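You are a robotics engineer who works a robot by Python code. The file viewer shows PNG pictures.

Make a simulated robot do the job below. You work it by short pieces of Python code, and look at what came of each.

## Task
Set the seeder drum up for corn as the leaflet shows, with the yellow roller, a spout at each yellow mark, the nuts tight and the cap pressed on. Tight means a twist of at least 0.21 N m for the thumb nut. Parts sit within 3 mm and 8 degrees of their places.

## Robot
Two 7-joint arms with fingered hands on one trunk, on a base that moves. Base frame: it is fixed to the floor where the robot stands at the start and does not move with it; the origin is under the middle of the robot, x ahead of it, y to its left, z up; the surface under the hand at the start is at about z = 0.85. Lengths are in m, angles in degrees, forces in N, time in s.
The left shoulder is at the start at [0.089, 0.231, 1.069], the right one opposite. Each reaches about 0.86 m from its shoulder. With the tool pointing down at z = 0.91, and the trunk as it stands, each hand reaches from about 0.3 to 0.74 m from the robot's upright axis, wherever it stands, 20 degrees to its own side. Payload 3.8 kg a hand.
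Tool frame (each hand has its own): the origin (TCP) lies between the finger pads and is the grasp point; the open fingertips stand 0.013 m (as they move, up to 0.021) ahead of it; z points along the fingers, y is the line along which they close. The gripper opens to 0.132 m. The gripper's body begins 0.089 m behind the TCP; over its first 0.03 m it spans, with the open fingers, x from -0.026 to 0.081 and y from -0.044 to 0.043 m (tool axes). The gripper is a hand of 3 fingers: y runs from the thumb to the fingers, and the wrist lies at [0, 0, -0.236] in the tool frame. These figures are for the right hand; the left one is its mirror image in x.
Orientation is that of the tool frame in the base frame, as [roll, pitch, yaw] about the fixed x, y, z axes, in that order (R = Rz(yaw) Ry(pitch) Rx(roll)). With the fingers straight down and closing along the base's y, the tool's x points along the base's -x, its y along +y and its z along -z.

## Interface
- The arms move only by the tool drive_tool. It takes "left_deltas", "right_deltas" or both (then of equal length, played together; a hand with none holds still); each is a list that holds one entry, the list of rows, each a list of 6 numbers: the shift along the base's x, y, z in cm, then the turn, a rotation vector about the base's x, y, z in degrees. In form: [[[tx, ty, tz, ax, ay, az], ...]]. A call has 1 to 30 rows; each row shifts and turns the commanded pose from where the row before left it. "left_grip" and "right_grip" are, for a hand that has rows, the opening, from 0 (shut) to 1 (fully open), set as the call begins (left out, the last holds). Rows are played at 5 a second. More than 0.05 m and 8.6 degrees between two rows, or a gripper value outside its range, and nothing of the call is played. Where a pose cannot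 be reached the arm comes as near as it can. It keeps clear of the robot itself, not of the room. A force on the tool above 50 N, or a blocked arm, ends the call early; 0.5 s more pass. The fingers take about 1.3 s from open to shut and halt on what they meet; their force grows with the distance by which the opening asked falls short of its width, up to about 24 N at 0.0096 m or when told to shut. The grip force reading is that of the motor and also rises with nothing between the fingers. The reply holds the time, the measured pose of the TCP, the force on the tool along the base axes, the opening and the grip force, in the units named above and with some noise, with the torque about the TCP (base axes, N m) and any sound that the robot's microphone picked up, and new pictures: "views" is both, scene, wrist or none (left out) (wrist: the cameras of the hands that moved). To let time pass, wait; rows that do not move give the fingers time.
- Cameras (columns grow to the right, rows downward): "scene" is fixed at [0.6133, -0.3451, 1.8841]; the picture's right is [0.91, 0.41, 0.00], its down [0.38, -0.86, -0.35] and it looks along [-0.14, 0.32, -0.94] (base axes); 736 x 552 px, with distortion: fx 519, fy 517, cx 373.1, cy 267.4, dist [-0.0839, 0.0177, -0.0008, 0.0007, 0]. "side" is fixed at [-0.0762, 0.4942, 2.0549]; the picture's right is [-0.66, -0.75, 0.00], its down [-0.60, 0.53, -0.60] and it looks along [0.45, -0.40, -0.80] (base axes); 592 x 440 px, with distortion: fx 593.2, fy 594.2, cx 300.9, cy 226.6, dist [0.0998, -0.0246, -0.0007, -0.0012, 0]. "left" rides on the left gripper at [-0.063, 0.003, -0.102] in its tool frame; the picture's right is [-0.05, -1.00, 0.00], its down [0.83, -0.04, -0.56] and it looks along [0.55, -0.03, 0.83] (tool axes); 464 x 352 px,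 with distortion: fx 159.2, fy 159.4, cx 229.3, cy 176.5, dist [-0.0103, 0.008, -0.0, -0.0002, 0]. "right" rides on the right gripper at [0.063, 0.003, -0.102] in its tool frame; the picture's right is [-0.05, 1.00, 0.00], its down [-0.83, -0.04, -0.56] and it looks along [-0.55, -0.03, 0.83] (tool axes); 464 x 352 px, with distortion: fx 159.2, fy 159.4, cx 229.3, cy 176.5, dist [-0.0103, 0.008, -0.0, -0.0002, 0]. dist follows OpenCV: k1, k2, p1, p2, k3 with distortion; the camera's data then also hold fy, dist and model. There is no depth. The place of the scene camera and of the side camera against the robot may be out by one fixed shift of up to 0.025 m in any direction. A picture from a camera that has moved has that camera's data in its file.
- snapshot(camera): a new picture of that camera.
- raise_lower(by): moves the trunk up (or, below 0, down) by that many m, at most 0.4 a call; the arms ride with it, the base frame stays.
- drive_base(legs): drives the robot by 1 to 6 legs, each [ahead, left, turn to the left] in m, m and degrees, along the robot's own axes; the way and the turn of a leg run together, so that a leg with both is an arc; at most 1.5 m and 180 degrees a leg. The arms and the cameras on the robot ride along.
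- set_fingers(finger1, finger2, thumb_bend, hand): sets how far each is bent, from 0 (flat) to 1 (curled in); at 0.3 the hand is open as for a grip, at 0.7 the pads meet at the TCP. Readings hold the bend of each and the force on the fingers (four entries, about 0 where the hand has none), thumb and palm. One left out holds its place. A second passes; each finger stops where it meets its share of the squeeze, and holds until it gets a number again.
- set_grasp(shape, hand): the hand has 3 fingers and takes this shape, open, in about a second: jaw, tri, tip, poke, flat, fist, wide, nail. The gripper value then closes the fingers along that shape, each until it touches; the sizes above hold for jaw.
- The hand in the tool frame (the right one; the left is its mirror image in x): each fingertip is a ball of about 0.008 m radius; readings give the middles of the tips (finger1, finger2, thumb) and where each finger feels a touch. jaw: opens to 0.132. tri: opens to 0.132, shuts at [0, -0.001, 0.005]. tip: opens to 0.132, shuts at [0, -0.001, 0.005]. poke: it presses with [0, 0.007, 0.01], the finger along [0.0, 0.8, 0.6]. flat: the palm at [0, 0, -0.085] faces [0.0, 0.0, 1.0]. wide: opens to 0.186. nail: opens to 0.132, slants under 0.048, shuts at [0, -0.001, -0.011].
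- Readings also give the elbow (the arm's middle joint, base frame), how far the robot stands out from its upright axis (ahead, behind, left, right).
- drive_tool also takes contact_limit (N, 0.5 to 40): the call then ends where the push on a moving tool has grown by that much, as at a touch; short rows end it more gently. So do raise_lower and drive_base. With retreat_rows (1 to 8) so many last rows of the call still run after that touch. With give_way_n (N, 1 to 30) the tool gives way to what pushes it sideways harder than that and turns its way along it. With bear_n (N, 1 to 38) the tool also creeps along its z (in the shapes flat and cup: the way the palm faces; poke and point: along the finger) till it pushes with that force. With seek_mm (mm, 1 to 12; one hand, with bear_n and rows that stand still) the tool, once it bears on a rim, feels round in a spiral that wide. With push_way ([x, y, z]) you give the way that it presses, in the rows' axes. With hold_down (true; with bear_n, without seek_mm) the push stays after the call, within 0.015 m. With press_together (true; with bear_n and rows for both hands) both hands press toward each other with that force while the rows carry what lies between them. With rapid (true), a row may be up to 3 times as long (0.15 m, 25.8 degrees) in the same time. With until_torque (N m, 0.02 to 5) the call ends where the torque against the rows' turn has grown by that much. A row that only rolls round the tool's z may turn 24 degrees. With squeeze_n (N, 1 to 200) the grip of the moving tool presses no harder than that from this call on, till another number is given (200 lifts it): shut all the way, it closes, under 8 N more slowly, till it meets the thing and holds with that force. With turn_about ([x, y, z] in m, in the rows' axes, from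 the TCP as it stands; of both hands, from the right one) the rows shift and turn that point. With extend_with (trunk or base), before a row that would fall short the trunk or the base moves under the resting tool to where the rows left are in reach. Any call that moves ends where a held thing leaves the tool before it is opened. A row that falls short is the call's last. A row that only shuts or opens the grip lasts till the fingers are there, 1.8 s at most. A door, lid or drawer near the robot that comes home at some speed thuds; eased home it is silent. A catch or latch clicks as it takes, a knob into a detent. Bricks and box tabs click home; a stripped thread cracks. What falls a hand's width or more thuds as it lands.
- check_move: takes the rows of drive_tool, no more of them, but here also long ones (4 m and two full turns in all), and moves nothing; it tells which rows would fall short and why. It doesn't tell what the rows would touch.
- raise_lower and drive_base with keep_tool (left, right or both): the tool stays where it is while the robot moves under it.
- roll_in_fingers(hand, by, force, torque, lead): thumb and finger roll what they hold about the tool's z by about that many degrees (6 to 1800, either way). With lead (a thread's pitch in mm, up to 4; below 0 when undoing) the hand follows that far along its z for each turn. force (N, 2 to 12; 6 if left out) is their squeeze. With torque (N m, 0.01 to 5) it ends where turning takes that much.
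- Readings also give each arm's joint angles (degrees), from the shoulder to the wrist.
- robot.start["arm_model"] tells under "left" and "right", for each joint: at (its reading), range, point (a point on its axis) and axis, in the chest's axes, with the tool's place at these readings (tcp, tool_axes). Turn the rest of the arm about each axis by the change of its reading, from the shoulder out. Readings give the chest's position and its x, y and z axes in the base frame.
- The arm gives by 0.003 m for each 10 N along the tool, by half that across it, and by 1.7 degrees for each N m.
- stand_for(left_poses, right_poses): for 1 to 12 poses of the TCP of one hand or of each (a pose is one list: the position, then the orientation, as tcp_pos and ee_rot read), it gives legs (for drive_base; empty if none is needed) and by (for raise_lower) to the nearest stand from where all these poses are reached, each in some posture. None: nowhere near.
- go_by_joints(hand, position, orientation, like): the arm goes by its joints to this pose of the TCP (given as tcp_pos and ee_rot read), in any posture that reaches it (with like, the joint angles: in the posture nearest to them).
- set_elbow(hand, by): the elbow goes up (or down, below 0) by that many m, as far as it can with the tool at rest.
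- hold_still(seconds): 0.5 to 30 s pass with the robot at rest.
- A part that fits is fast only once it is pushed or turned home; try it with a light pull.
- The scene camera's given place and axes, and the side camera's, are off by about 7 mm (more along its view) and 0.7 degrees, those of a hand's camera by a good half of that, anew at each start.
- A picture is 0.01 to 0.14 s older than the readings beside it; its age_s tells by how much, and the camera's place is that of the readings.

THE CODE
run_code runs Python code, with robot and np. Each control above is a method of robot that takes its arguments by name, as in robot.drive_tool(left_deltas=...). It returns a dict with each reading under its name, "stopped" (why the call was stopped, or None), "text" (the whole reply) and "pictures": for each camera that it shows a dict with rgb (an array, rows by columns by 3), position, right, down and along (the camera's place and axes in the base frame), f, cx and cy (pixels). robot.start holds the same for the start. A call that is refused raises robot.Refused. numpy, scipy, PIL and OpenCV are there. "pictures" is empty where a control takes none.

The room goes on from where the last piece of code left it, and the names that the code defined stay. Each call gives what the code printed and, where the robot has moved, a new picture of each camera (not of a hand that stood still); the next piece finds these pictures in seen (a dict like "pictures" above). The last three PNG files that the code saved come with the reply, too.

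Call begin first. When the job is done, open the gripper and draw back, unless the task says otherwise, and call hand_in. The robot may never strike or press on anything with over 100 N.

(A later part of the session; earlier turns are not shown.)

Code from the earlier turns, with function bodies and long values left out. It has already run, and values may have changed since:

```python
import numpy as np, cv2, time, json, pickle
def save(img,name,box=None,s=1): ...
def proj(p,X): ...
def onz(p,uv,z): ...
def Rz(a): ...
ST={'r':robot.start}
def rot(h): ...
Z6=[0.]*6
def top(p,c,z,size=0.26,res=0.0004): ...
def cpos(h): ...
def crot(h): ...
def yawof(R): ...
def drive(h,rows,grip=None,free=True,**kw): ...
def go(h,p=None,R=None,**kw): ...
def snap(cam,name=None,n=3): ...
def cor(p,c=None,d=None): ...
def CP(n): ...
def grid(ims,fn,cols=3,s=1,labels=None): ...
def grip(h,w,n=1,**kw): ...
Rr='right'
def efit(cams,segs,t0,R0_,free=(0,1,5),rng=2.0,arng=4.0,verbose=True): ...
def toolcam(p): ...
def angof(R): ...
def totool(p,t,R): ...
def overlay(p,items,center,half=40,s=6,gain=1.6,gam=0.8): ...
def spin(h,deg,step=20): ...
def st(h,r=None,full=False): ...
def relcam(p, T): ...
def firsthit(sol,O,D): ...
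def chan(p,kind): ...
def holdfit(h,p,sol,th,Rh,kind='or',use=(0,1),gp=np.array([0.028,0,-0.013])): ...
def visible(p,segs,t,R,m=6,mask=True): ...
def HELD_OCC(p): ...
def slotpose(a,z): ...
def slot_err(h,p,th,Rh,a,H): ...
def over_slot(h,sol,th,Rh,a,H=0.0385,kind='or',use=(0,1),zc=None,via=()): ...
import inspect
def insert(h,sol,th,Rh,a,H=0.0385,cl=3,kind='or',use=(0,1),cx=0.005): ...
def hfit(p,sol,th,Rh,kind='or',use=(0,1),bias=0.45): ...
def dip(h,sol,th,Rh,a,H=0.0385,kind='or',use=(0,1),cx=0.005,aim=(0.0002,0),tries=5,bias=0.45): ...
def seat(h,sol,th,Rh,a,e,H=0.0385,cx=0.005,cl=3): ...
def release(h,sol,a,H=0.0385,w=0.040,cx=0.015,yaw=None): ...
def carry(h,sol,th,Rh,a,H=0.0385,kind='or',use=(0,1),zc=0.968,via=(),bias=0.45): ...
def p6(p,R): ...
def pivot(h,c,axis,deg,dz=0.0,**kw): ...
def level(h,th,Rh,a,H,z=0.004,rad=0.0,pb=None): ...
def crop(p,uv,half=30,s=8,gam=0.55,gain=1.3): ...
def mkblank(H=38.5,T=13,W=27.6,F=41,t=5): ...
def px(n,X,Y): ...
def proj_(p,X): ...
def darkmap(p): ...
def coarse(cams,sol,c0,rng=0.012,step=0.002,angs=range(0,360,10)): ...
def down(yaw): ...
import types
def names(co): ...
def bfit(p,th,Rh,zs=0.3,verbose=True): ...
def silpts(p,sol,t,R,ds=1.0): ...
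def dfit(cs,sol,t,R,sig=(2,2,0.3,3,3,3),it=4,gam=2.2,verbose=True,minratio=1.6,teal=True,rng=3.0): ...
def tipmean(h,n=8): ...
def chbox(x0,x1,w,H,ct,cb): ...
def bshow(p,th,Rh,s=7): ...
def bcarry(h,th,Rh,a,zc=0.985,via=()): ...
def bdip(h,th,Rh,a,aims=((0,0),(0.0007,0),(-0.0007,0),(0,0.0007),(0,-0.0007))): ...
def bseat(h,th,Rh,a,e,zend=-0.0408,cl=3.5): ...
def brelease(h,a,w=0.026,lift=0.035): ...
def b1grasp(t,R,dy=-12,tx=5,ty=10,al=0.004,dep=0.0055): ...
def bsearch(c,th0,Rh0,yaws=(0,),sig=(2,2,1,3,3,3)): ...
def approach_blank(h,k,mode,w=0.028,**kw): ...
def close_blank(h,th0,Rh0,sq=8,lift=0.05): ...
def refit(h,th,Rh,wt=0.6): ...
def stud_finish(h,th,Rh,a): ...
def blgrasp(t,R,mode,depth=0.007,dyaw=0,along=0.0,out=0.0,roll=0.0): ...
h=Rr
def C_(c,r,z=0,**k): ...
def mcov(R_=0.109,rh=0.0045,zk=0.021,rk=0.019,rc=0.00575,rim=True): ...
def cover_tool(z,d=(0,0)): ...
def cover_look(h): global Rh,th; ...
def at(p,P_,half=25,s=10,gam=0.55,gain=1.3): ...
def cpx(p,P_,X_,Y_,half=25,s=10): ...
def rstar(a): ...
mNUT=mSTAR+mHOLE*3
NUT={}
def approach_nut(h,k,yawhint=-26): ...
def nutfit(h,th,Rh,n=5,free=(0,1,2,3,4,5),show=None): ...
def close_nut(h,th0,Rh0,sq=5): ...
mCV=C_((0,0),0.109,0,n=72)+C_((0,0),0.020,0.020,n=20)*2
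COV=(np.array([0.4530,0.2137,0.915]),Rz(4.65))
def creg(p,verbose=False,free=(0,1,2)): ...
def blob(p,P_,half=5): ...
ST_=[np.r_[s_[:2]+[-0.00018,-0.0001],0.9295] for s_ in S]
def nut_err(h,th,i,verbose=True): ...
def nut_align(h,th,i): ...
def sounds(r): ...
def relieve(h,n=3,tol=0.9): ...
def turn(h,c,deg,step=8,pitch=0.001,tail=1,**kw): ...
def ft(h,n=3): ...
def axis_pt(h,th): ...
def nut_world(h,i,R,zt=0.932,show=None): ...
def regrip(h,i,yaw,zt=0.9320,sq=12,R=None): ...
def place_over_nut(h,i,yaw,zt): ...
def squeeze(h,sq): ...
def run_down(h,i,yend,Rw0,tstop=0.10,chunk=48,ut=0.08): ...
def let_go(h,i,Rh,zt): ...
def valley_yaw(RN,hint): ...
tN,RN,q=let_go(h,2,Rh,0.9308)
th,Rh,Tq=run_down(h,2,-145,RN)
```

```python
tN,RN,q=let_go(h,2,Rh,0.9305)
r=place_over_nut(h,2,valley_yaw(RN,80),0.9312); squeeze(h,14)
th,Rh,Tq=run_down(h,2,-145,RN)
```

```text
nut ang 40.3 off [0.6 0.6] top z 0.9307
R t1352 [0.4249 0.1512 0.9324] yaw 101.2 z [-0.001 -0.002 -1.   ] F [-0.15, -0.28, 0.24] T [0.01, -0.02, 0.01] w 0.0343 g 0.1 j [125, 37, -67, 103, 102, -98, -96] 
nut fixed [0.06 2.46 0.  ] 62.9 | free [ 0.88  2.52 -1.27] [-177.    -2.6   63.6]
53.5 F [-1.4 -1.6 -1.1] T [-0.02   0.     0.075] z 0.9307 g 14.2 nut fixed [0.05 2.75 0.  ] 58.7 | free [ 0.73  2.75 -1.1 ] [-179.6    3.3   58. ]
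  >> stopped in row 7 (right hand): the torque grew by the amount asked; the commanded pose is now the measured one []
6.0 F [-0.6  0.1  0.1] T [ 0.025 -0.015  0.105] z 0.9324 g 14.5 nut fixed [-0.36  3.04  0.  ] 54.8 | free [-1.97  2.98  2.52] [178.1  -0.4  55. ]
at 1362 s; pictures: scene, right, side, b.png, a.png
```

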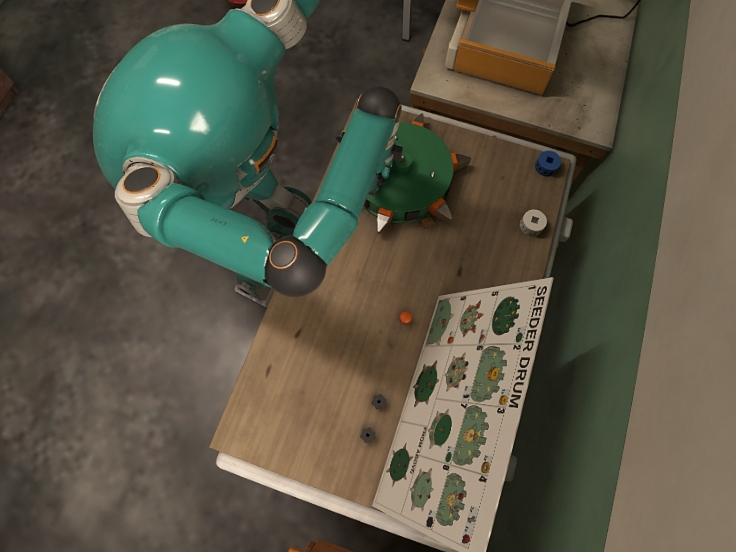

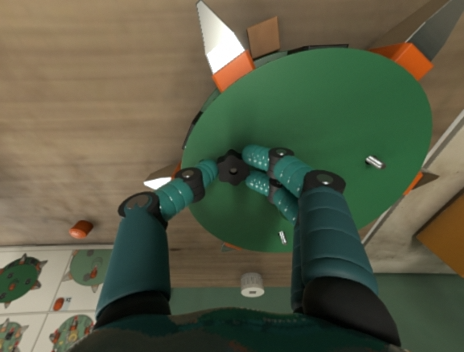

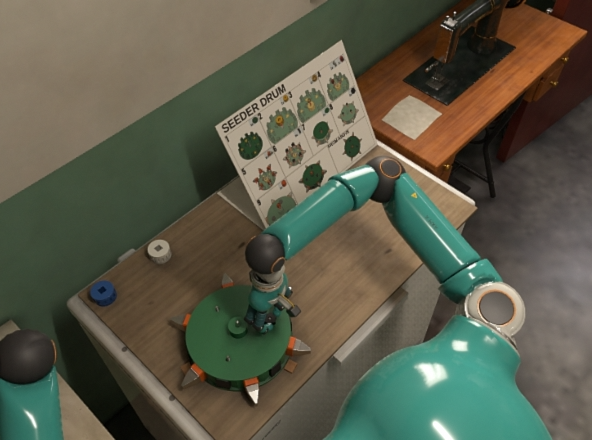

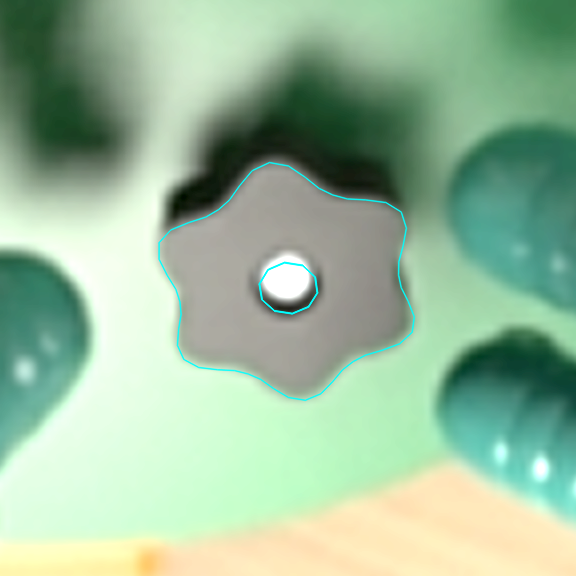

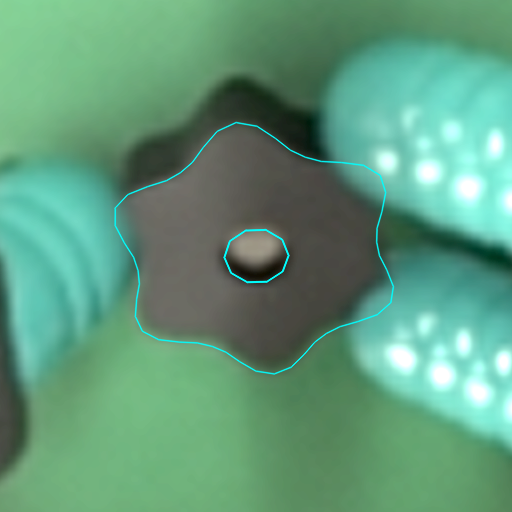

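```python
def tighten(h,th_,Rh_,goal=0.265,ymin=-150,sq=22,step=12):
    grip(h,0,squeeze_n=sq); drive(h,[Z6]*2)
    log=[]
    while yawof(crot(h))>ymin:
        cax=axis_pt(h,np.array([0,th_[1],0])); r=turn(h,cax,-step,step=3,pitch=0.0008)
        F=relieve(h,2,2.0); F,Tq=ft(h,4); rr=-(crot(h)@np.r_[th_[:2],0]); Tz=Tq[2]+rr[0]*F[1]-rr[1]*F[0]
        c=toolcam(snap(h,n=3)); th_,Rh_=efit([c],mNUT,th_,Rh_,free=(0,1,5),rng=0.8,arng=4,verbose=False)
        na=angof(rot(h)@Rh_); print('yaw %.1f nut %.1f  Tz %.3f'%(yawof(rot(h)),na,Tz),'F',F.round(1),'g',ST['r'][h+'_grip_force'],'th',(th_*1e3).round(1))
        log.append(Tz)
        if Tz>=goal or sounds(r) or r['stopped']: break
        if len(log)>3 and Tz<max(log)-0.05: print('torque fell'); break
        step=12 if Tz<goal-0.05 else 6
    save(overlay(c,[(mNUT,th_,Rh_)],th_,36,8,2.0),'a.png')
    return th_,Rh_,log
th,Rh,log=tighten(h,th,Rh)
```

```text
yaw -5.4 nut 120.4  Tz 0.183 F [ 0.1  0.4 -0. ] g 22.2 th [-0.6  2.9  0. ]
yaw -17.4 nut 109.4  Tz 0.205 F [-0.5  1.  -0.7] g 22.2 th [-0.7  2.9  0. ]
yaw -29.6 nut 98.7  Tz 0.236 F [-0.5  0.1 -0.1] g 21.8 th [-0.8  3.   0. ]
yaw -35.7 nut 93.5  Tz 0.289 F [-0.7  0.7 -0.1] g 22.6 th [-0.8  2.6  0. ]
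at 1381 s; pictures: scene, right, side, a.png
```

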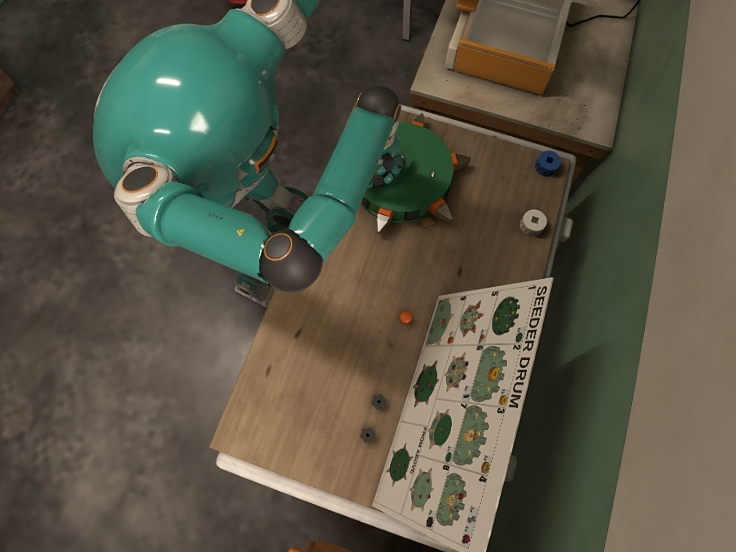

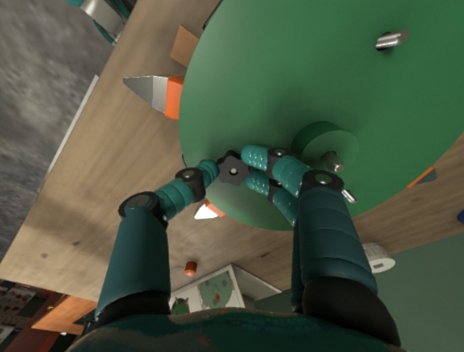

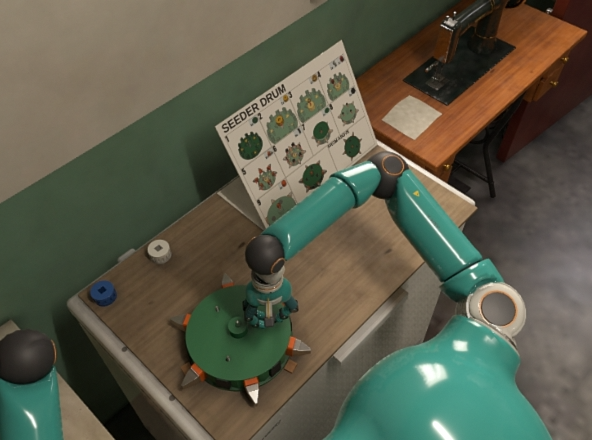

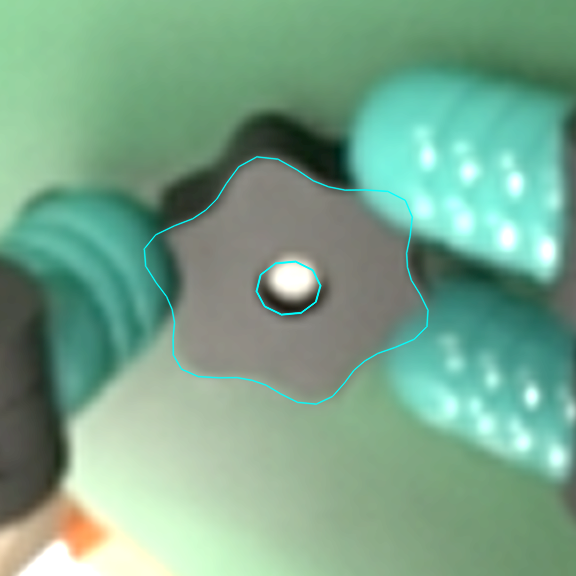

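```python
F,Tq=ft(h,10); print('held',F.round(2),Tq.round(3))
def finish_nut(h,i,Rh_):
    Rn_=Rz(angof(crot(h)@Rh_))
    grip(h,0,squeeze_n=8); drive(h,[Z6]); grip(h,0.031,2); st(h,full=True)
    r=go(h,cpos(h)+[0,0,0.014],step=0.004,tail=2,contact_limit=4,quiet=True); print(r['stopped'])
    F,Tq=ft(h,8); print('zero',F.round(2),Tq.round(3))
    return nut_world(h,i,Rn_,zt=0.9305,show='b.png')
tN,RN,q=finish_nut(h,2,Rh); NUTANG={2:angof(RN)%60}
go(h,np.r_[cpos(h)[:2],0.98],step=0.015,quiet=True); grip(h,0.040)
go(h,(0.53,-0.08,0.97),down(-26),step=0.03,quiet=True)
th0,Rh0,r=approach_nut(h,'n2')
```

```text
held [-0.68  0.68  0.01] [0.028 0.009 0.261]
R t1389 [0.4198 0.1505 0.931 ] yaw -36.1 z [-0. -0. -1.] F [-0.24, 0.55, -0.23] T [0.04, 0.0, 0.01] w 0.0296 g 0.0 j [133, 40, -77, 104, 108, -89, 39] 
   el [0.4103, -0.1482, 1.1674] tips [[0.0121, 0.0228, 0.0058], [-0.0123, 0.0225, 0.0048], [-0.0001, -0.0245, 0.0037]] ff [0.2, 0.1, 0.0, 0.0, 0.1, 0.0] bend [0.61, 0.61, 0.61]
None
zero [-0.01  0.09 -0.07] [ 0.004 -0.    -0.005]
nut ang 35.0 off [-0.3 -0.1] top z 0.9301
fit d [-0.03 -0.4   0.    0.    0.    0.25] score 1.32 t [ 0.6011 -0.2556  0.8785] ang 34.4
R t1405 [ 0.6007 -0.2557  0.8797] yaw -25.6 z [ 0.002 -0.001 -1.   ] F [0.13, 0.13, 0.26] T [0.01, -0.01, 0.02] w 0.0388 g 0.0 j [110, 78, -74, 78, 98, -92, -39] 
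fit d [ 0.54 -0.78  0.    0.    0.   -0.46] score 1.36 t [ 0.602  -0.2559  0.8785] ang 33.9
before [-1.6  0.3  0.9] 0.4824384362080991
at 1405 s; pictures: scene, right, side, b.png, a.png
```

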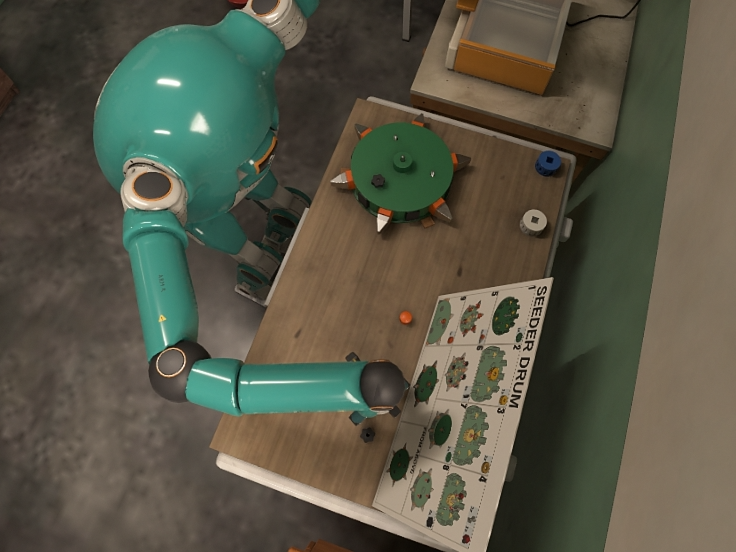

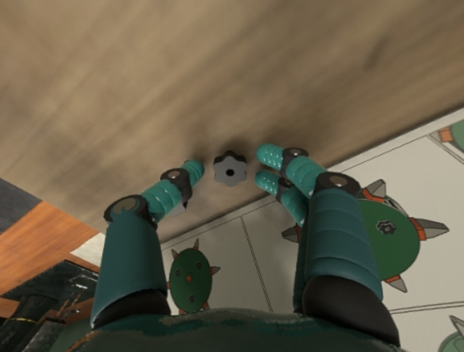

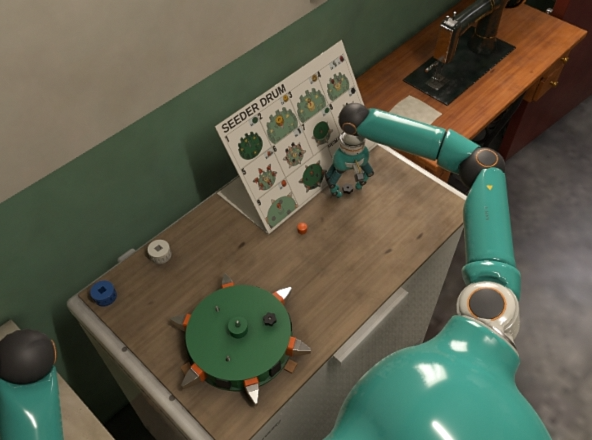

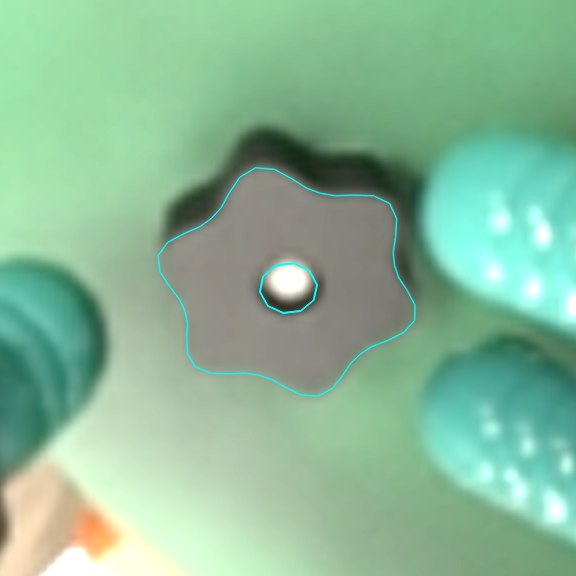

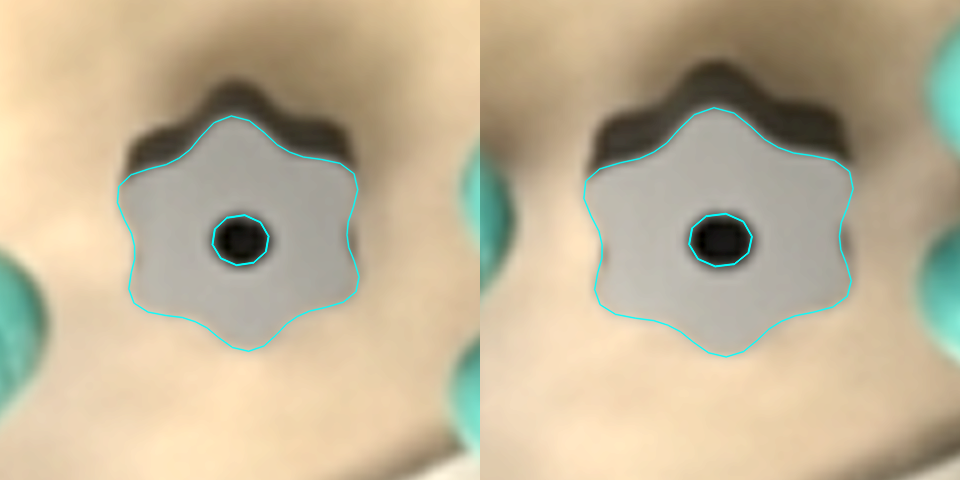

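```python
def centre_nut(h,k,th0,want=np.array([0,0.0016,0.0])):
    for i in range(3):
        d=th0-want
        if np.abs(d).max()<0.0008: break
        go(h,cpos(h)+crot(h)@d*0.8,step=0.002,tail=2,contact_limit=2.5,quiet=True)
        p=cor(snap(h,n=4)); t,R=efit([p],mNUT,*NUT[k],free=(0,1,5),rng=1.2,arng=3,verbose=False); th0,Rh0_=totool(p,t,R); print('before',(th0*1e3).round(1))
    return th0
th0=centre_nut(h,'n2',th0)
th,Rh=close_nut(h,th0,Rh0)
go(h,np.r_[cpos(h)[:2]+[-0.03,0],0.985],step=0.015,quiet=True)
go(h,(0.50,0.04,0.99),down(-40),step=0.025,astep=6,quiet=True)
go(h,(0.47,0.15,0.99),down(-60),step=0.02,astep=6,tail=3); snap(h,'Y0',n=6)
go(h,(0.47,0.22,0.99),down(20),step=0.02,astep=6,tail=3); snap(h,'Y1',n=6)
Y=[cor(CP(n)) for n in ('Y0','Y1')]
tc,Rc=efit(Y,mCV,*COV,free=(0,1,2),rng=2.0)
grid([overlay(q,[(mCV,tc,Rc)]+[(C_((0,0),0.003,0,n=10),s_,np.eye(3)) for s_ in ST_],tc,150,3,1.3) for q in Y],'a.png',2)
```

```text
before [-1.2  1.1  0.4]
before [ 1.6  1.5 -0.7]
before [-0.   1.6 -0.4]
R t1411 [ 0.601  -0.2575  0.878 ] yaw -25.6 z [ 0.002 -0.001 -1.   ] F [0.0, -0.25, 0.2] T [0.04, 0.0, -0.04] w 0.0228 g 4.9 j [110, 78, -74, 78, 98, -92, -40] 
   el [0.3167, -0.354, 1.1023] tips [[0.0122, 0.0186, 0.0044], [-0.0123, 0.0179, 0.0049], [0.0001, -0.02, 0.004]] ff [1.9, 2.3, 0.0, 0.1, 4.2, 0.1] bend [0.63, 0.64, 0.63]
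   >> right_touch: [[0.0083, 0.0136, 0.0052], [-0.007, 0.0139, 0.0057], [0.0004, -0.0128, 0.0037]]
nut fixed [ 0.13  1.8  -0.37] 121.3 | free [ 0.77  1.81 -1.41] [-179.3   -0.7  121.5]
R t1413 [ 0.5909 -0.2564  0.8986] yaw -25.6 z [ 0.002 -0.001 -1.   ] F [-0.48, 0.03, 0.02] T [0.02, -0.01, 0.03] w 0.0226 g 4.7 j [111, 80, -73, 80, 99, -94, -38] 
   el [0.3105, -0.3571, 1.1097] tips [[0.0122, 0.0186, 0.0044], [-0.0123, 0.0179, 0.0049], [0.0001, -0.02, 0.004]] ff [1.9, 2.4, 0.0, 0.0, 4.4, 0.1] bend [0.63, 0.64, 0.63]
   >> right_touch: [[0.0081, 0.0133, 0.0052], [-0.0071, 0.0138, 0.0046], [0.0009, -0.0127, 0.004]]
nut fixed [ 0.09  1.58 -0.37] 121.1 | free [ 1.17  1.62 -2.11] [-178.5   -2.3  122.1]
R t1415 [ 0.591  -0.2564  0.8983] yaw -25.6 z [ 0.002 -0.001 -1.   ] F [-0.07, 0.09, -0.22] T [0.0, -0.01, -0.01] w 0.0226 g 5.6 j [111, 80, -73, 80, 99, -94, -38] 
   el [0.3105, -0.3571, 1.1097] tips [[0.0122, 0.0186, 0.0044], [-0.0123, 0.0179, 0.0049], [0.0001, -0.02, 0.004]] ff [1.8, 2.4, 0.0, 0.0, 4.4, 0.0] bend [0.63, 0.64, 0.63]
   >> right_touch: [[0.0079, 0.0139, 0.0051], [-0.0073, 0.0136, 0.0052], [0.001, -0.0131, 0.0042]]
nut fixed [ 0.08  1.59 -0.37] 121.1 | free [ 1.1   1.63 -2.01] [-178.5   -2.1  122. ]
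R t1422 [0.4691 0.1515 0.9893] yaw -59.9 z [ 0.003 -0.005 -1.   ] F [0.27, 0.09, -0.25] T [0.02, -0.02, 0.02] w 0.0223 g 4.7 j [138, 39, -75, 90, 111, -96, 52] 
R t1425 [0.471  0.2203 0.989 ] yaw 20.0 z [ 0.002 -0.001 -1.   ] F [0.2, -0.09, 0.05] T [0.02, -0.02, 0.0] w 0.0237 g 4.4 j [136, 26, -69, 76, 105, -102, -27] 
fit d [ 0.14 -0.2   0.63  0.    0.    0.  ] score 0.55 t [0.4532 0.2135 0.9156] ang 4.7
Traceback (most recent call last):
  File "code182", line 16, in <module>
    grid([overlay(q,[(mCV,tc,Rc)]+[(C_((0,0),0.003,0,n=10),s_,np.eye(3)) for s_ in ST_],tc,150,3,1.3) for q in Y],'a.png',2)
          ~~~~~~~^^^^^^^^^^^^^^^^^^^^^^^^^^^^^^^^^^^^^^^^^^^^^^^^^^^^^^^^^^^^^^^^^^^^^^^^^^^^^^^^^^^^
  File "code36", line 3, in overlay
    c=proj(p,center); M=np.array([[s,0,-(c[0]-half)*s],[0,s,-(c[1]-half)*s]],float); n=int(round(2*half*s))
TypeError: 'numpy.ndarray' object is not callable
at 1425 s; pictures: scene, right, side, a.png
```

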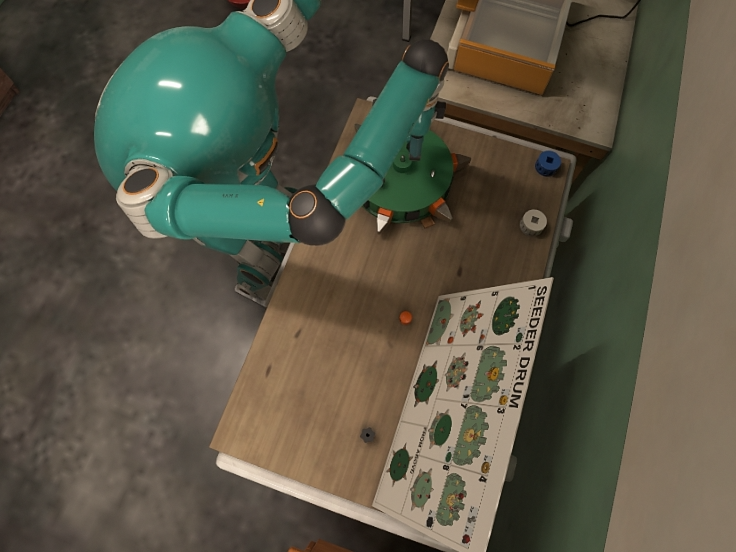

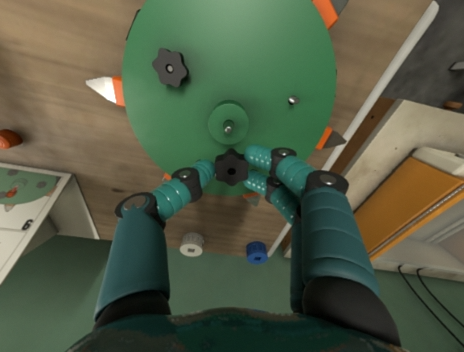

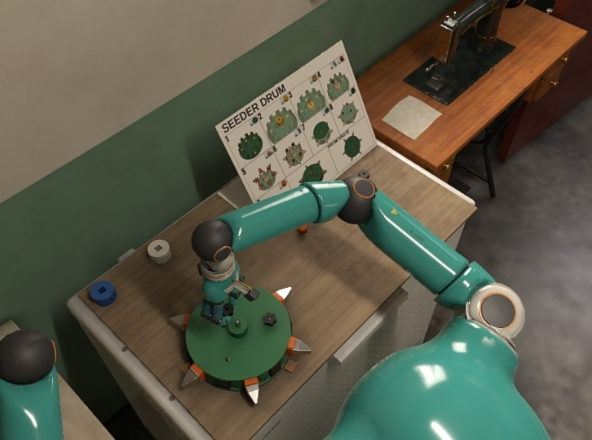

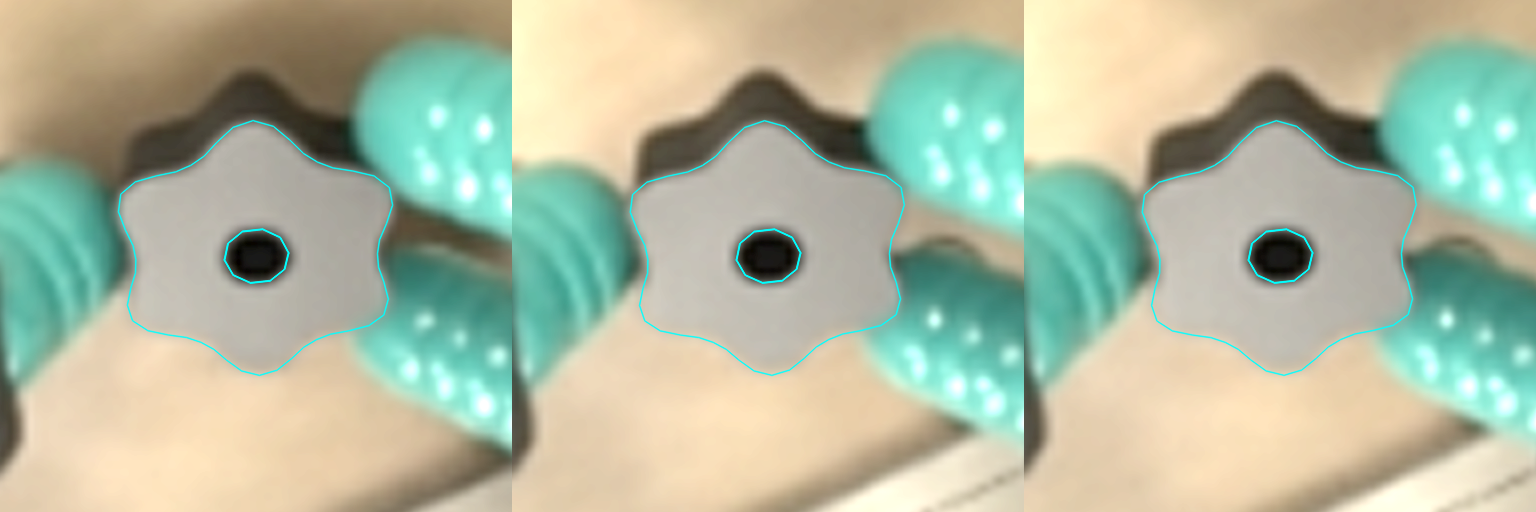

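```python
print(names(overlay.__code__)); 
for n_,f_ in list(globals().items()):
    if isinstance(f_,types.FunctionType) and f_.__code__.co_filename.startswith('code'):
        x_=names(f_.__code__)&{'tc','Rc','Y','X','W','S','at','turn','ft','ang','Pn','log','F','F0','Tq','u_','C_','n1','n2','n3','squeeze','blob','sounds','relieve','regrip','refit','cax','o','res','sp','sc','sd'}
        if x_: print(n_,f_.__code__.co_filename,x_)
print(type(proj),type(overlay))
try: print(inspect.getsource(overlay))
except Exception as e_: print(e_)
```

```text
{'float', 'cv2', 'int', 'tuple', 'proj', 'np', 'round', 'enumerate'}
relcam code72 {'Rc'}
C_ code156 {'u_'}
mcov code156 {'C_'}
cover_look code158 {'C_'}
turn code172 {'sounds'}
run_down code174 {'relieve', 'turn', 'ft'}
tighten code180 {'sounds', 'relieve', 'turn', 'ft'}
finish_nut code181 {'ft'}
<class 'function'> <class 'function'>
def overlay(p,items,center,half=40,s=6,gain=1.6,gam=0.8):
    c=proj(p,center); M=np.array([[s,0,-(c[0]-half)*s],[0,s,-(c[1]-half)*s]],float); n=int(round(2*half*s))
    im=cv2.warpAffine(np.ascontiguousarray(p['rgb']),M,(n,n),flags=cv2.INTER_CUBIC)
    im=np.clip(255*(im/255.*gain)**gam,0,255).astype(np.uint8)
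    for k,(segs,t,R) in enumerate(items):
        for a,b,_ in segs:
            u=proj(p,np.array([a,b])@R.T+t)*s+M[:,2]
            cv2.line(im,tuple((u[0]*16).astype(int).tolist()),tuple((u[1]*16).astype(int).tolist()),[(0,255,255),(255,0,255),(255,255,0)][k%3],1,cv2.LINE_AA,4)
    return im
at 1425 s; pictures: none, as the robot has not moved
```

```python
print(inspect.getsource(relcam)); print(proj.__code__.co_filename,names(proj.__code__))
import dis
print([ (i.opname,i.argval) for i in dis.get_instructions(proj)][:40])
import builtins
for n_,f_ in list(globals().items()):
    if isinstance(f_,types.FunctionType) and f_.__globals__ is globals():
        x_={m:type(globals().get(m)).__name__ for m in names(f_.__code__) if not hasattr(builtins,m) and not callable(globals().get(m)) and not isinstance(globals().get(m),types.ModuleType)}
        if x_ and not f_.__code__.co_filename.startswith('code1'): print(n_,f_.__code__.co_filename,x_)
```

```text
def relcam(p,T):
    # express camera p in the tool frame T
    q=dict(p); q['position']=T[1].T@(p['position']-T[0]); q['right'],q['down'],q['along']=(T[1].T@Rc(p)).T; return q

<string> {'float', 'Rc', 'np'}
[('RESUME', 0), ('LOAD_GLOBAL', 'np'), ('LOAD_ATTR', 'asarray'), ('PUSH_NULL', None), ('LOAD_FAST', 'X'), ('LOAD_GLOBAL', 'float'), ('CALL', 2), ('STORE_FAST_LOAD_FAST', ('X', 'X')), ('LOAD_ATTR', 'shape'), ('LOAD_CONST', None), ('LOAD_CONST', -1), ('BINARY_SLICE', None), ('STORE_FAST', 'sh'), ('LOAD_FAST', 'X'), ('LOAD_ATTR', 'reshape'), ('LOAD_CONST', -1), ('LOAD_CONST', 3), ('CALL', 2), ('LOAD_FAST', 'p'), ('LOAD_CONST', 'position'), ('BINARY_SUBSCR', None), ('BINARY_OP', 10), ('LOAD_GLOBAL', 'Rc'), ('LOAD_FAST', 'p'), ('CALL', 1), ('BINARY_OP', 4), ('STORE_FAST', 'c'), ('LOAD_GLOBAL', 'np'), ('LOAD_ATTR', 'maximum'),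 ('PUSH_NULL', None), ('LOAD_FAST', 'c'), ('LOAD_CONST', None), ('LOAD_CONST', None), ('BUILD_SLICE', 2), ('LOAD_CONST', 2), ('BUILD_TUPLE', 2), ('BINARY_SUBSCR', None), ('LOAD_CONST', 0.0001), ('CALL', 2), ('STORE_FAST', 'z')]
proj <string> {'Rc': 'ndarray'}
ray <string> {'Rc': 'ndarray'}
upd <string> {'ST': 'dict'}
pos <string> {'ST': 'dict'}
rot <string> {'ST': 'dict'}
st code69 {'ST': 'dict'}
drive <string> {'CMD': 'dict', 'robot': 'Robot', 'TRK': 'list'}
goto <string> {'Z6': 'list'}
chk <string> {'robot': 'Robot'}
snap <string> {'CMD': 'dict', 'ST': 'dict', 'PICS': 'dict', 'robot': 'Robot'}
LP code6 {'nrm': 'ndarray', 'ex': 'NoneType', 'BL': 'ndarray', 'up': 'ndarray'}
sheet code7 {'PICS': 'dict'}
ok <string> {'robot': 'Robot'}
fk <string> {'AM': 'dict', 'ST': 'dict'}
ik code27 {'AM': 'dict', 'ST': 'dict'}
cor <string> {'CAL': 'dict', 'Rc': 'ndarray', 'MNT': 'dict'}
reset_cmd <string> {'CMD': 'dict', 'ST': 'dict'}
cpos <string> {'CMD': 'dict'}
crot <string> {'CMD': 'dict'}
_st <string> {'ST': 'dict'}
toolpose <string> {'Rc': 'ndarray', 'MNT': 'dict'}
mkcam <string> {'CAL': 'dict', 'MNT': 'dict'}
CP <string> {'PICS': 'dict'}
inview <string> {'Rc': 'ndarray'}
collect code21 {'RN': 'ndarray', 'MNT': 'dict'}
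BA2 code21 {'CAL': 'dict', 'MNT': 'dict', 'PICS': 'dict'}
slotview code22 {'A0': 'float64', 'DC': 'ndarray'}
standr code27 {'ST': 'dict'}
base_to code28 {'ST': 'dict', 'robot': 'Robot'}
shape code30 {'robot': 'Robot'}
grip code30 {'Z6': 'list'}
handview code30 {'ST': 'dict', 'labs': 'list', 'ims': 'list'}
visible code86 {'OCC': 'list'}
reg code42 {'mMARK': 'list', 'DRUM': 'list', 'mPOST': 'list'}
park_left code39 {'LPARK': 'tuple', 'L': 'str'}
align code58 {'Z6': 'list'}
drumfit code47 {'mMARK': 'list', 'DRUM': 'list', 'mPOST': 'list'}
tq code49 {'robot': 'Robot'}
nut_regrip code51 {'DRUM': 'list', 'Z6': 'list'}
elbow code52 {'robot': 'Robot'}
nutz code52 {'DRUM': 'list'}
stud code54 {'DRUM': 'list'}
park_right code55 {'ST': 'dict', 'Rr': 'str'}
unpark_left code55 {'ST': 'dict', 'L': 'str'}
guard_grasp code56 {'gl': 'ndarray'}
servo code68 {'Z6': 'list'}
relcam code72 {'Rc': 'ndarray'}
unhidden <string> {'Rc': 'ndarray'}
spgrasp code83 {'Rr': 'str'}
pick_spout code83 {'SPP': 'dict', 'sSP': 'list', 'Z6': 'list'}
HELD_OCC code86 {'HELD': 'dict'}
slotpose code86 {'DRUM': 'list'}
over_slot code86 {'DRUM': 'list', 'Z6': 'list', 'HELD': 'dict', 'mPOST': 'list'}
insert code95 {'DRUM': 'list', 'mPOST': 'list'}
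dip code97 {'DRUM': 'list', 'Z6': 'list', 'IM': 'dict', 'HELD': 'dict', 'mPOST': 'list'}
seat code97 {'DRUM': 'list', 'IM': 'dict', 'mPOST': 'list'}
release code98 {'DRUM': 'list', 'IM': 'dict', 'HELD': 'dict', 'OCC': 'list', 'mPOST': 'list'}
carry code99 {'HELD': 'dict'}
at 1425 s; pictures: none, as the robot has not moved
```

```python
def Rc(p): return np.array([p['right'],p['down'],p['along']]).T
import inspect
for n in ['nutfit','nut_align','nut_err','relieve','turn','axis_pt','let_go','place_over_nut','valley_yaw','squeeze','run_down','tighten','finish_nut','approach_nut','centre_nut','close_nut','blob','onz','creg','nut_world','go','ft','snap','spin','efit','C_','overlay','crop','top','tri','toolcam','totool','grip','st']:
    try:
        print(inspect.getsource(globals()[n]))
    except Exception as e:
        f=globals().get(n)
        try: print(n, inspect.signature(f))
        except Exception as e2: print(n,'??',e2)
print(ST_, th, Rh, NUT)
```

```text
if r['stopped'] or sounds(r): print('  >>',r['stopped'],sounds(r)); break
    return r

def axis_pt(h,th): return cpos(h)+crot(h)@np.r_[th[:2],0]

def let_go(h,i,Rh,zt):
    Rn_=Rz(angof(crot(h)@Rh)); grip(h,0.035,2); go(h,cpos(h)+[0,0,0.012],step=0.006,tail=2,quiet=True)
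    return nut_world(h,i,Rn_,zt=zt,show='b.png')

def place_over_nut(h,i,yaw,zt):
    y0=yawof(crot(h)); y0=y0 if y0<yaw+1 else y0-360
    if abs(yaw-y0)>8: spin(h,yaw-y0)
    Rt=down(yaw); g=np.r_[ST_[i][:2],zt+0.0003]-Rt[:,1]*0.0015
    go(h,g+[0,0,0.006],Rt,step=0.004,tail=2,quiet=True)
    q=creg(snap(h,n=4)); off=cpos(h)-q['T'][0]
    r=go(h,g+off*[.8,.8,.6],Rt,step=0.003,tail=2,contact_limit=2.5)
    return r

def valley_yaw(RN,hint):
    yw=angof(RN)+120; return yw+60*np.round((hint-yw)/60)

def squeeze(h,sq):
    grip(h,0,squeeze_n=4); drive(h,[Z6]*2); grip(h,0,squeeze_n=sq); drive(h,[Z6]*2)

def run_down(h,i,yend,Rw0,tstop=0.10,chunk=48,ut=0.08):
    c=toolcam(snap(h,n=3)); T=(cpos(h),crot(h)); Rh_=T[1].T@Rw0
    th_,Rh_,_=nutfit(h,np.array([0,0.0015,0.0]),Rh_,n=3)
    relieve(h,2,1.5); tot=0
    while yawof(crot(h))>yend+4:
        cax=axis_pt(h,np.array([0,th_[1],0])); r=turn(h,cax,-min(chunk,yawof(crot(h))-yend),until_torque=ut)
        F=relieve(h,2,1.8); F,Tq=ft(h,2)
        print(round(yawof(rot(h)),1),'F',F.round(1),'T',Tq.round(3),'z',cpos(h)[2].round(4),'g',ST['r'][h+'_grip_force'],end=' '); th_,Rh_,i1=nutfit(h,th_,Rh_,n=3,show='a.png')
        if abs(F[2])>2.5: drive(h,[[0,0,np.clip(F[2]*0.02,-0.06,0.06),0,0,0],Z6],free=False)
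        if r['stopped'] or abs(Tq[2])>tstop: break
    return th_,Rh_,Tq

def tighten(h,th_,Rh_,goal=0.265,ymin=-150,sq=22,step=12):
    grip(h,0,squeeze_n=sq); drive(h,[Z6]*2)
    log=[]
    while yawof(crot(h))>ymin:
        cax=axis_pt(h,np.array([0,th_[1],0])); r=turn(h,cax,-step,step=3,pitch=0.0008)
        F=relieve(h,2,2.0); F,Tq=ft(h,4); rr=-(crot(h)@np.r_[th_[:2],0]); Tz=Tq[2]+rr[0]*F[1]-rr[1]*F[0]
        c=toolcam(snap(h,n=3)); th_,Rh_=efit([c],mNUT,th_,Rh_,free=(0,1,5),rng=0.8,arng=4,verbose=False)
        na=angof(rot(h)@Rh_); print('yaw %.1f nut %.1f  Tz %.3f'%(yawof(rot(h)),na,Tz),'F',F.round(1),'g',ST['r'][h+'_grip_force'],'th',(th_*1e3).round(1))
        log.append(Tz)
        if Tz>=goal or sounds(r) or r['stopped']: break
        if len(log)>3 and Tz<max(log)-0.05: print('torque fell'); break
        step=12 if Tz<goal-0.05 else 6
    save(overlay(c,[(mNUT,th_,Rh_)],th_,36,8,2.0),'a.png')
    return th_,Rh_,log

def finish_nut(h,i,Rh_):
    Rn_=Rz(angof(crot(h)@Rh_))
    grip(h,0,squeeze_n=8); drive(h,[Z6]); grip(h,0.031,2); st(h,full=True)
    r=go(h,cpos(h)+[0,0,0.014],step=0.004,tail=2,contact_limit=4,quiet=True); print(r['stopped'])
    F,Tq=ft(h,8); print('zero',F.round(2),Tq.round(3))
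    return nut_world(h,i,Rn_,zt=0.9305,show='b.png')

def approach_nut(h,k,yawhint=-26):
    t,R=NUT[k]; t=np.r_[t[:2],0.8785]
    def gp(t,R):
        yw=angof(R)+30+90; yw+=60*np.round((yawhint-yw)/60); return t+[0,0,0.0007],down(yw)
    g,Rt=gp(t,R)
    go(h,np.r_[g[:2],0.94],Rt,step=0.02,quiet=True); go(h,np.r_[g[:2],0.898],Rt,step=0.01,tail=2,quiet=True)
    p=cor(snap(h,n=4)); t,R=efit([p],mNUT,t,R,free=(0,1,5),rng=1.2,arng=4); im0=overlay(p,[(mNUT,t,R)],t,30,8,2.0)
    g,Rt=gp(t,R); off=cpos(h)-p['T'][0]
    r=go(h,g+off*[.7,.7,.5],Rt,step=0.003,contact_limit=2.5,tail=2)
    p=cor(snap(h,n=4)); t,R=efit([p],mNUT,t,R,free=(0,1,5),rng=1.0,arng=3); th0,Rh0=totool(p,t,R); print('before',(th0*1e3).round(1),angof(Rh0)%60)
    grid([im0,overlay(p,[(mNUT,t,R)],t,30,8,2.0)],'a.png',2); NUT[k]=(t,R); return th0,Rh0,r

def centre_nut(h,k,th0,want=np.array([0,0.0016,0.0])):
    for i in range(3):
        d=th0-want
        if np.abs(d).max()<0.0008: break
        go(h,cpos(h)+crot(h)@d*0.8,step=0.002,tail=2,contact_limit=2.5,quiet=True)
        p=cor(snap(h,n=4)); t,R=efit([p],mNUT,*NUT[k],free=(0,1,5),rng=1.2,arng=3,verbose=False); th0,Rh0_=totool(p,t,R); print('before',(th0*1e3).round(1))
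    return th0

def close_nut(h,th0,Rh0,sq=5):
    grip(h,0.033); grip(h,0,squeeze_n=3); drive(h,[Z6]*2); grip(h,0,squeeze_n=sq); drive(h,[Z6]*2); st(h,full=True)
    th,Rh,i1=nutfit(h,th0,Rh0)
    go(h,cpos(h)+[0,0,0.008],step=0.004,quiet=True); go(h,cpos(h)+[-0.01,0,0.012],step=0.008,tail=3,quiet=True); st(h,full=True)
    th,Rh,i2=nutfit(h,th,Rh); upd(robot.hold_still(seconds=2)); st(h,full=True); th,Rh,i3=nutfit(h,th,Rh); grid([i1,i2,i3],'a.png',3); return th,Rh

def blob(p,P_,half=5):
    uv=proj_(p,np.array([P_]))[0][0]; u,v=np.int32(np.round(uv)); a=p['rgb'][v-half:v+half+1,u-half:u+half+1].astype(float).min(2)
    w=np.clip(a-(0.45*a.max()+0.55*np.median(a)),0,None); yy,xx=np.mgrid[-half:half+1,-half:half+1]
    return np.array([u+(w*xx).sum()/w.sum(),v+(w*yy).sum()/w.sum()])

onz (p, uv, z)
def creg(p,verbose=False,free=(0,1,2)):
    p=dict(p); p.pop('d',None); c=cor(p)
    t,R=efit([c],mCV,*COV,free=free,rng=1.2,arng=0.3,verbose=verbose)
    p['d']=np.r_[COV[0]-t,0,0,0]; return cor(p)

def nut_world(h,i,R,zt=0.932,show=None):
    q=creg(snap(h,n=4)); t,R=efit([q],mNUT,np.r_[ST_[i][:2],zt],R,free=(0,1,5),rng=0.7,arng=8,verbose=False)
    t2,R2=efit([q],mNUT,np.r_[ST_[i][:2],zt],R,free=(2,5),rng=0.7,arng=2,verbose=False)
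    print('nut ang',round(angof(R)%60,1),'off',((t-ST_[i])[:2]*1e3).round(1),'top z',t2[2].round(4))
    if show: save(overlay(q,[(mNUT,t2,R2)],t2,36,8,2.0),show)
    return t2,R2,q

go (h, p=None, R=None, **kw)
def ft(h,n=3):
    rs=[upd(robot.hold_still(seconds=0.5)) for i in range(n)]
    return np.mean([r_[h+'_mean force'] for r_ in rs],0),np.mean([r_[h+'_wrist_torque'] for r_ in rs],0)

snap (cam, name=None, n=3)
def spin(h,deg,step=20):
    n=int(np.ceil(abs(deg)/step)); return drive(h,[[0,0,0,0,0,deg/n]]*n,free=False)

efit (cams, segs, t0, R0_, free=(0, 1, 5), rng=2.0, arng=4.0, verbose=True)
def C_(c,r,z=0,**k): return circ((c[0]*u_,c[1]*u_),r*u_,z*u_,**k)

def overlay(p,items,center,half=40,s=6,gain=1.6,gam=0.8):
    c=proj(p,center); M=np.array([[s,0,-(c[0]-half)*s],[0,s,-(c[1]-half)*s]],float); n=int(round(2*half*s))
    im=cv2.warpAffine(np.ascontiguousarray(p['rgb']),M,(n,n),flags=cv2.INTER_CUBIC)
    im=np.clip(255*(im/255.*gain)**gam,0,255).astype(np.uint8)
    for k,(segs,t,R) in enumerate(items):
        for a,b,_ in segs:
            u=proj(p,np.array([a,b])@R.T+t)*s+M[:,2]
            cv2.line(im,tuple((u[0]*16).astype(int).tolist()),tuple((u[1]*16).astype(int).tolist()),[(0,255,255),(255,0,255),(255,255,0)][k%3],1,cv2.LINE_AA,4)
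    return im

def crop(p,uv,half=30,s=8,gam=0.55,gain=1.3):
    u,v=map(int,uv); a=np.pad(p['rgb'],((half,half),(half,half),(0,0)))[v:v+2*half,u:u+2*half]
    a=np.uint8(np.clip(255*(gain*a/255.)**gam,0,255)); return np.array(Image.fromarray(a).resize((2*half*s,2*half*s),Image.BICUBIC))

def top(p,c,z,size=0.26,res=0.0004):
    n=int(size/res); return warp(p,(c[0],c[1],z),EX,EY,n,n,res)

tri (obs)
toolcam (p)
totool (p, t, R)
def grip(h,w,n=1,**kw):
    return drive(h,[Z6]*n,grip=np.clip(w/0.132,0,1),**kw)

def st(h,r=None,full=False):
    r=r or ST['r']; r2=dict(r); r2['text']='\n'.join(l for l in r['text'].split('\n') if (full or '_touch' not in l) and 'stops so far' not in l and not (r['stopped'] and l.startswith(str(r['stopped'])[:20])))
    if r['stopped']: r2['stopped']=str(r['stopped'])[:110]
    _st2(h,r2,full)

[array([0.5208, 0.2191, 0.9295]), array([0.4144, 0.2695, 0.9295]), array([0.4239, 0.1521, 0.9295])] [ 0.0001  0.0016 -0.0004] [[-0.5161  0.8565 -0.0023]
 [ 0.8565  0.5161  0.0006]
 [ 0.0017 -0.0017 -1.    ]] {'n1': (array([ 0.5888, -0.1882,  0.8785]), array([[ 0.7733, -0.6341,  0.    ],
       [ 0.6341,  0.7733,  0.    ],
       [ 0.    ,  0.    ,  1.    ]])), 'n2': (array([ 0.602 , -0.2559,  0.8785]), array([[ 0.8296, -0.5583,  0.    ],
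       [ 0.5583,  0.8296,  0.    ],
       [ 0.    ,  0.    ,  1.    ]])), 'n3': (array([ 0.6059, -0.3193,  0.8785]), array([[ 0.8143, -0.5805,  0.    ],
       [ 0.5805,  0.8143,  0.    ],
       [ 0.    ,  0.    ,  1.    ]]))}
at 1425 s; pictures: none, as the robot has not moved
```

```python
print(COV, h, cpos(h), yawof(crot(h)))
ims=[]
for p in Y:
    q=creg(p,verbose=True)
    for i in range(3):
        try:
            uv=blob(q,ST_[i]); P=onz(q,uv,0.9295); d=P[:2]-COV[0][:2]
            print(i,uv.round(1),P.round(4),np.hypot(*d).round(4),np.degrees(np.arctan2(d[1],d[0])).round(1))
        except Exception as e: print(i,e)
    ims.append(top(q,COV[0],0.9295,size=0.24,res=0.0004))
grid(ims,'a.png',2)
```

```text
(array([0.453 , 0.2137, 0.915 ]), array([[ 0.9967, -0.0811,  0.    ],
       [ 0.0811,  0.9967,  0.    ],
       [ 0.    ,  0.    ,  1.    ]])) right [0.4701 0.22   0.9899] 19.999992121777947
fit d [ 0.39 -0.18  0.7   0.    0.    0.  ] score 0.55 t [0.4534 0.2136 0.9157] ang 4.7
0 [305.8 103.4] [0.5166 0.2181 0.9295] 0.0637 4.0
1 [232.2 -59.8] [0.4121 0.2669 0.9295] 0.0671 127.5
2 [189.2 120.1] [0.4235 0.1529 0.9295] 0.0676 -115.8
fit d [-0.22 -0.16  0.63  0.    0.    0.  ] score 0.57 t [0.4528 0.2135 0.9156] ang 4.7
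0 [215.  174.6] [0.5177 0.2162 0.9295] 0.0648 2.2
1 [292.3 100.3] [0.415  0.2648 0.9295] 0.0637 126.6
2 [169.7  68.2] [0.4235 0.1526 0.9295] 0.0678 -115.8
at 1425 s; pictures: a.png
```

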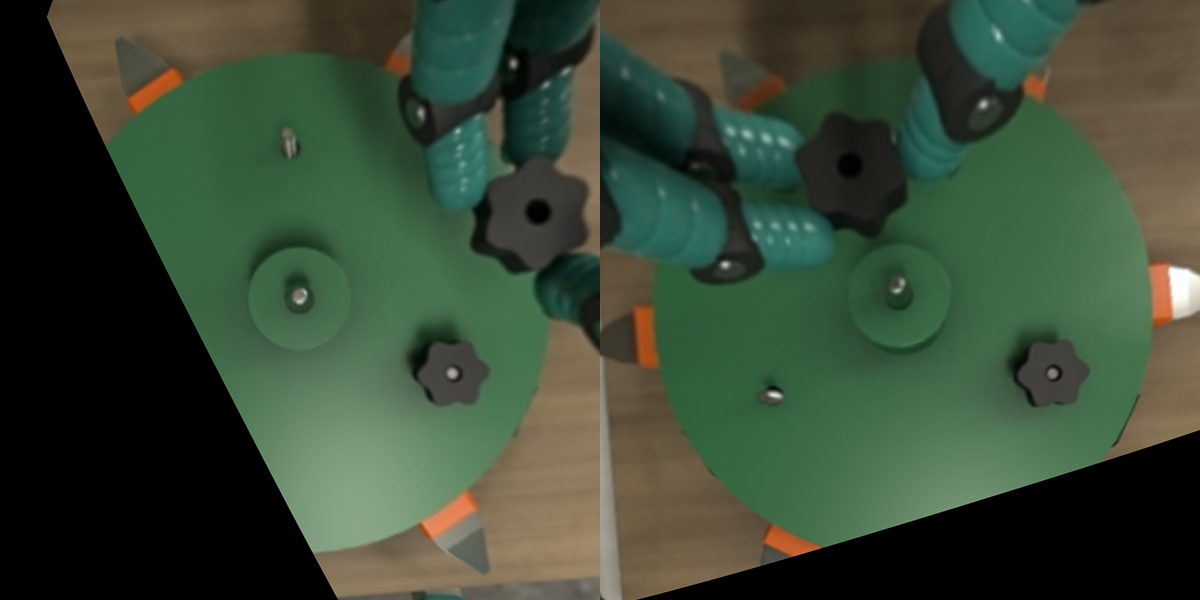

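```python
h=Rr
go(h,np.array([0.464,0.246,0.988]),down(20),step=0.01,quiet=True)
r=spin(h,130,step=15); st(h)
drive(h,[Z6]*2)
print(ST['r'][h+'_joints'] if h+'_joints' in ST['r'] else [k for k in ST['r'] if 'joint' in k])
th,Rh,i1=nutfit(h,th,Rh)
q=creg(snap(h,n=5),verbose=True)
for i in (0,2,1):
    uv=blob(q,ST_[i]); P=onz(q,uv,0.9295); d=P[:2]-COV[0][:2]
    print(i,uv.round(1),P.round(4),np.hypot(*d).round(4),np.degrees(np.arctan2(d[1],d[0])).round(1))
mS=C_((0,0),2.5,0,n=12)
grid([top(q,COV[0],0.9295,size=0.24,res=0.0004), overlay(q,[(mS,ST_[0],np.eye(3))],ST_[0],15,20,1.3)],'a.png',2)
```

```text
R t1428 [0.4653 0.2467 0.988 ] yaw 149.9 z [ 0.     0.004 -1.   ] F [-0.4, -0.2, -0.8] T [0.02, 0.0, 0.01] w 0.0237 g 4.8 j [134, 20, -65, 72, 101, -104, -156] 
['left_joint angles', 'right_joint angles', "right joints allow a turn about the tool's z of"]
nut fixed [ 0.04  1.74 -0.37] 121.3 | free [ 1.45  1.69 -2.63] [-177.8   -1.1  120.9]
fit d [-0.21  0.39  1.14  0.    0.    0.  ] score 0.69 t [0.4528 0.2141 0.9161] ang 4.7
0 [222.1  72.6] [0.5203 0.2175 0.9295] 0.0674 3.2
2 [329.2 125.7] [0.4247 0.1525 0.9295] 0.0674 -114.8
1 [238.9 183.4] [0.4118 0.2663 0.9295] 0.0668 128.0
code36:9: RuntimeWarning: invalid value encountered in cast
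  cv2.line(im,tuple((u[0]*16).astype(int).tolist()),tuple((u[1]*16).astype(int).tolist()),[(0,255,255),(255,0,255),(255,255,0)][k%3],1,cv2.LINE_AA,4)
Traceback (most recent call last):
  File "code187", line 13, in <module>
    grid([top(q,COV[0],0.9295,size=0.24,res=0.0004), overlay(q,[(mS,ST_[0],np.eye(3))],ST_[0],15,20,1.3)],'a.png',2)
                                                     ~~~~~~~^^^^^^^^^^^^^^^^^^^^^^^^^^^^^^^^^^^^^^^^^^^^
  File "code36", line 9, in overlay
    cv2.line(im,tuple((u[0]*16).astype(int).tolist()),tuple((u[1]*16).astype(int).tolist()),[(0,255,255),(255,0,255),(255,255,0)][k%3],1,cv2.LINE_AA,4)
    ~~~~~~~~^^^^^^^^^^^^^^^^^^^^^^^^^^^^^^^^^^^^^^^^^^^^^^^^^^^^^^^^^^^^^^^^^^^^^^^^^^^^^^^^^^^^^^^^^^^^^^^^^^^^^^^^^^^^^^^^^^^^^^^^^^^^^^^^^^^^^^^^^^^
cv2.error: OpenCV(4.12.0) :-1: error: (-5:Bad argument) in function 'line'
> Overload resolution failed:
>  - Can't parse 'pt1'. Sequence item with index 0 has a wrong type
>  - Can't parse 'pt1'. Sequence item with index 0 has a wrong type
at 1429 s; pictures: scene, right, side
```

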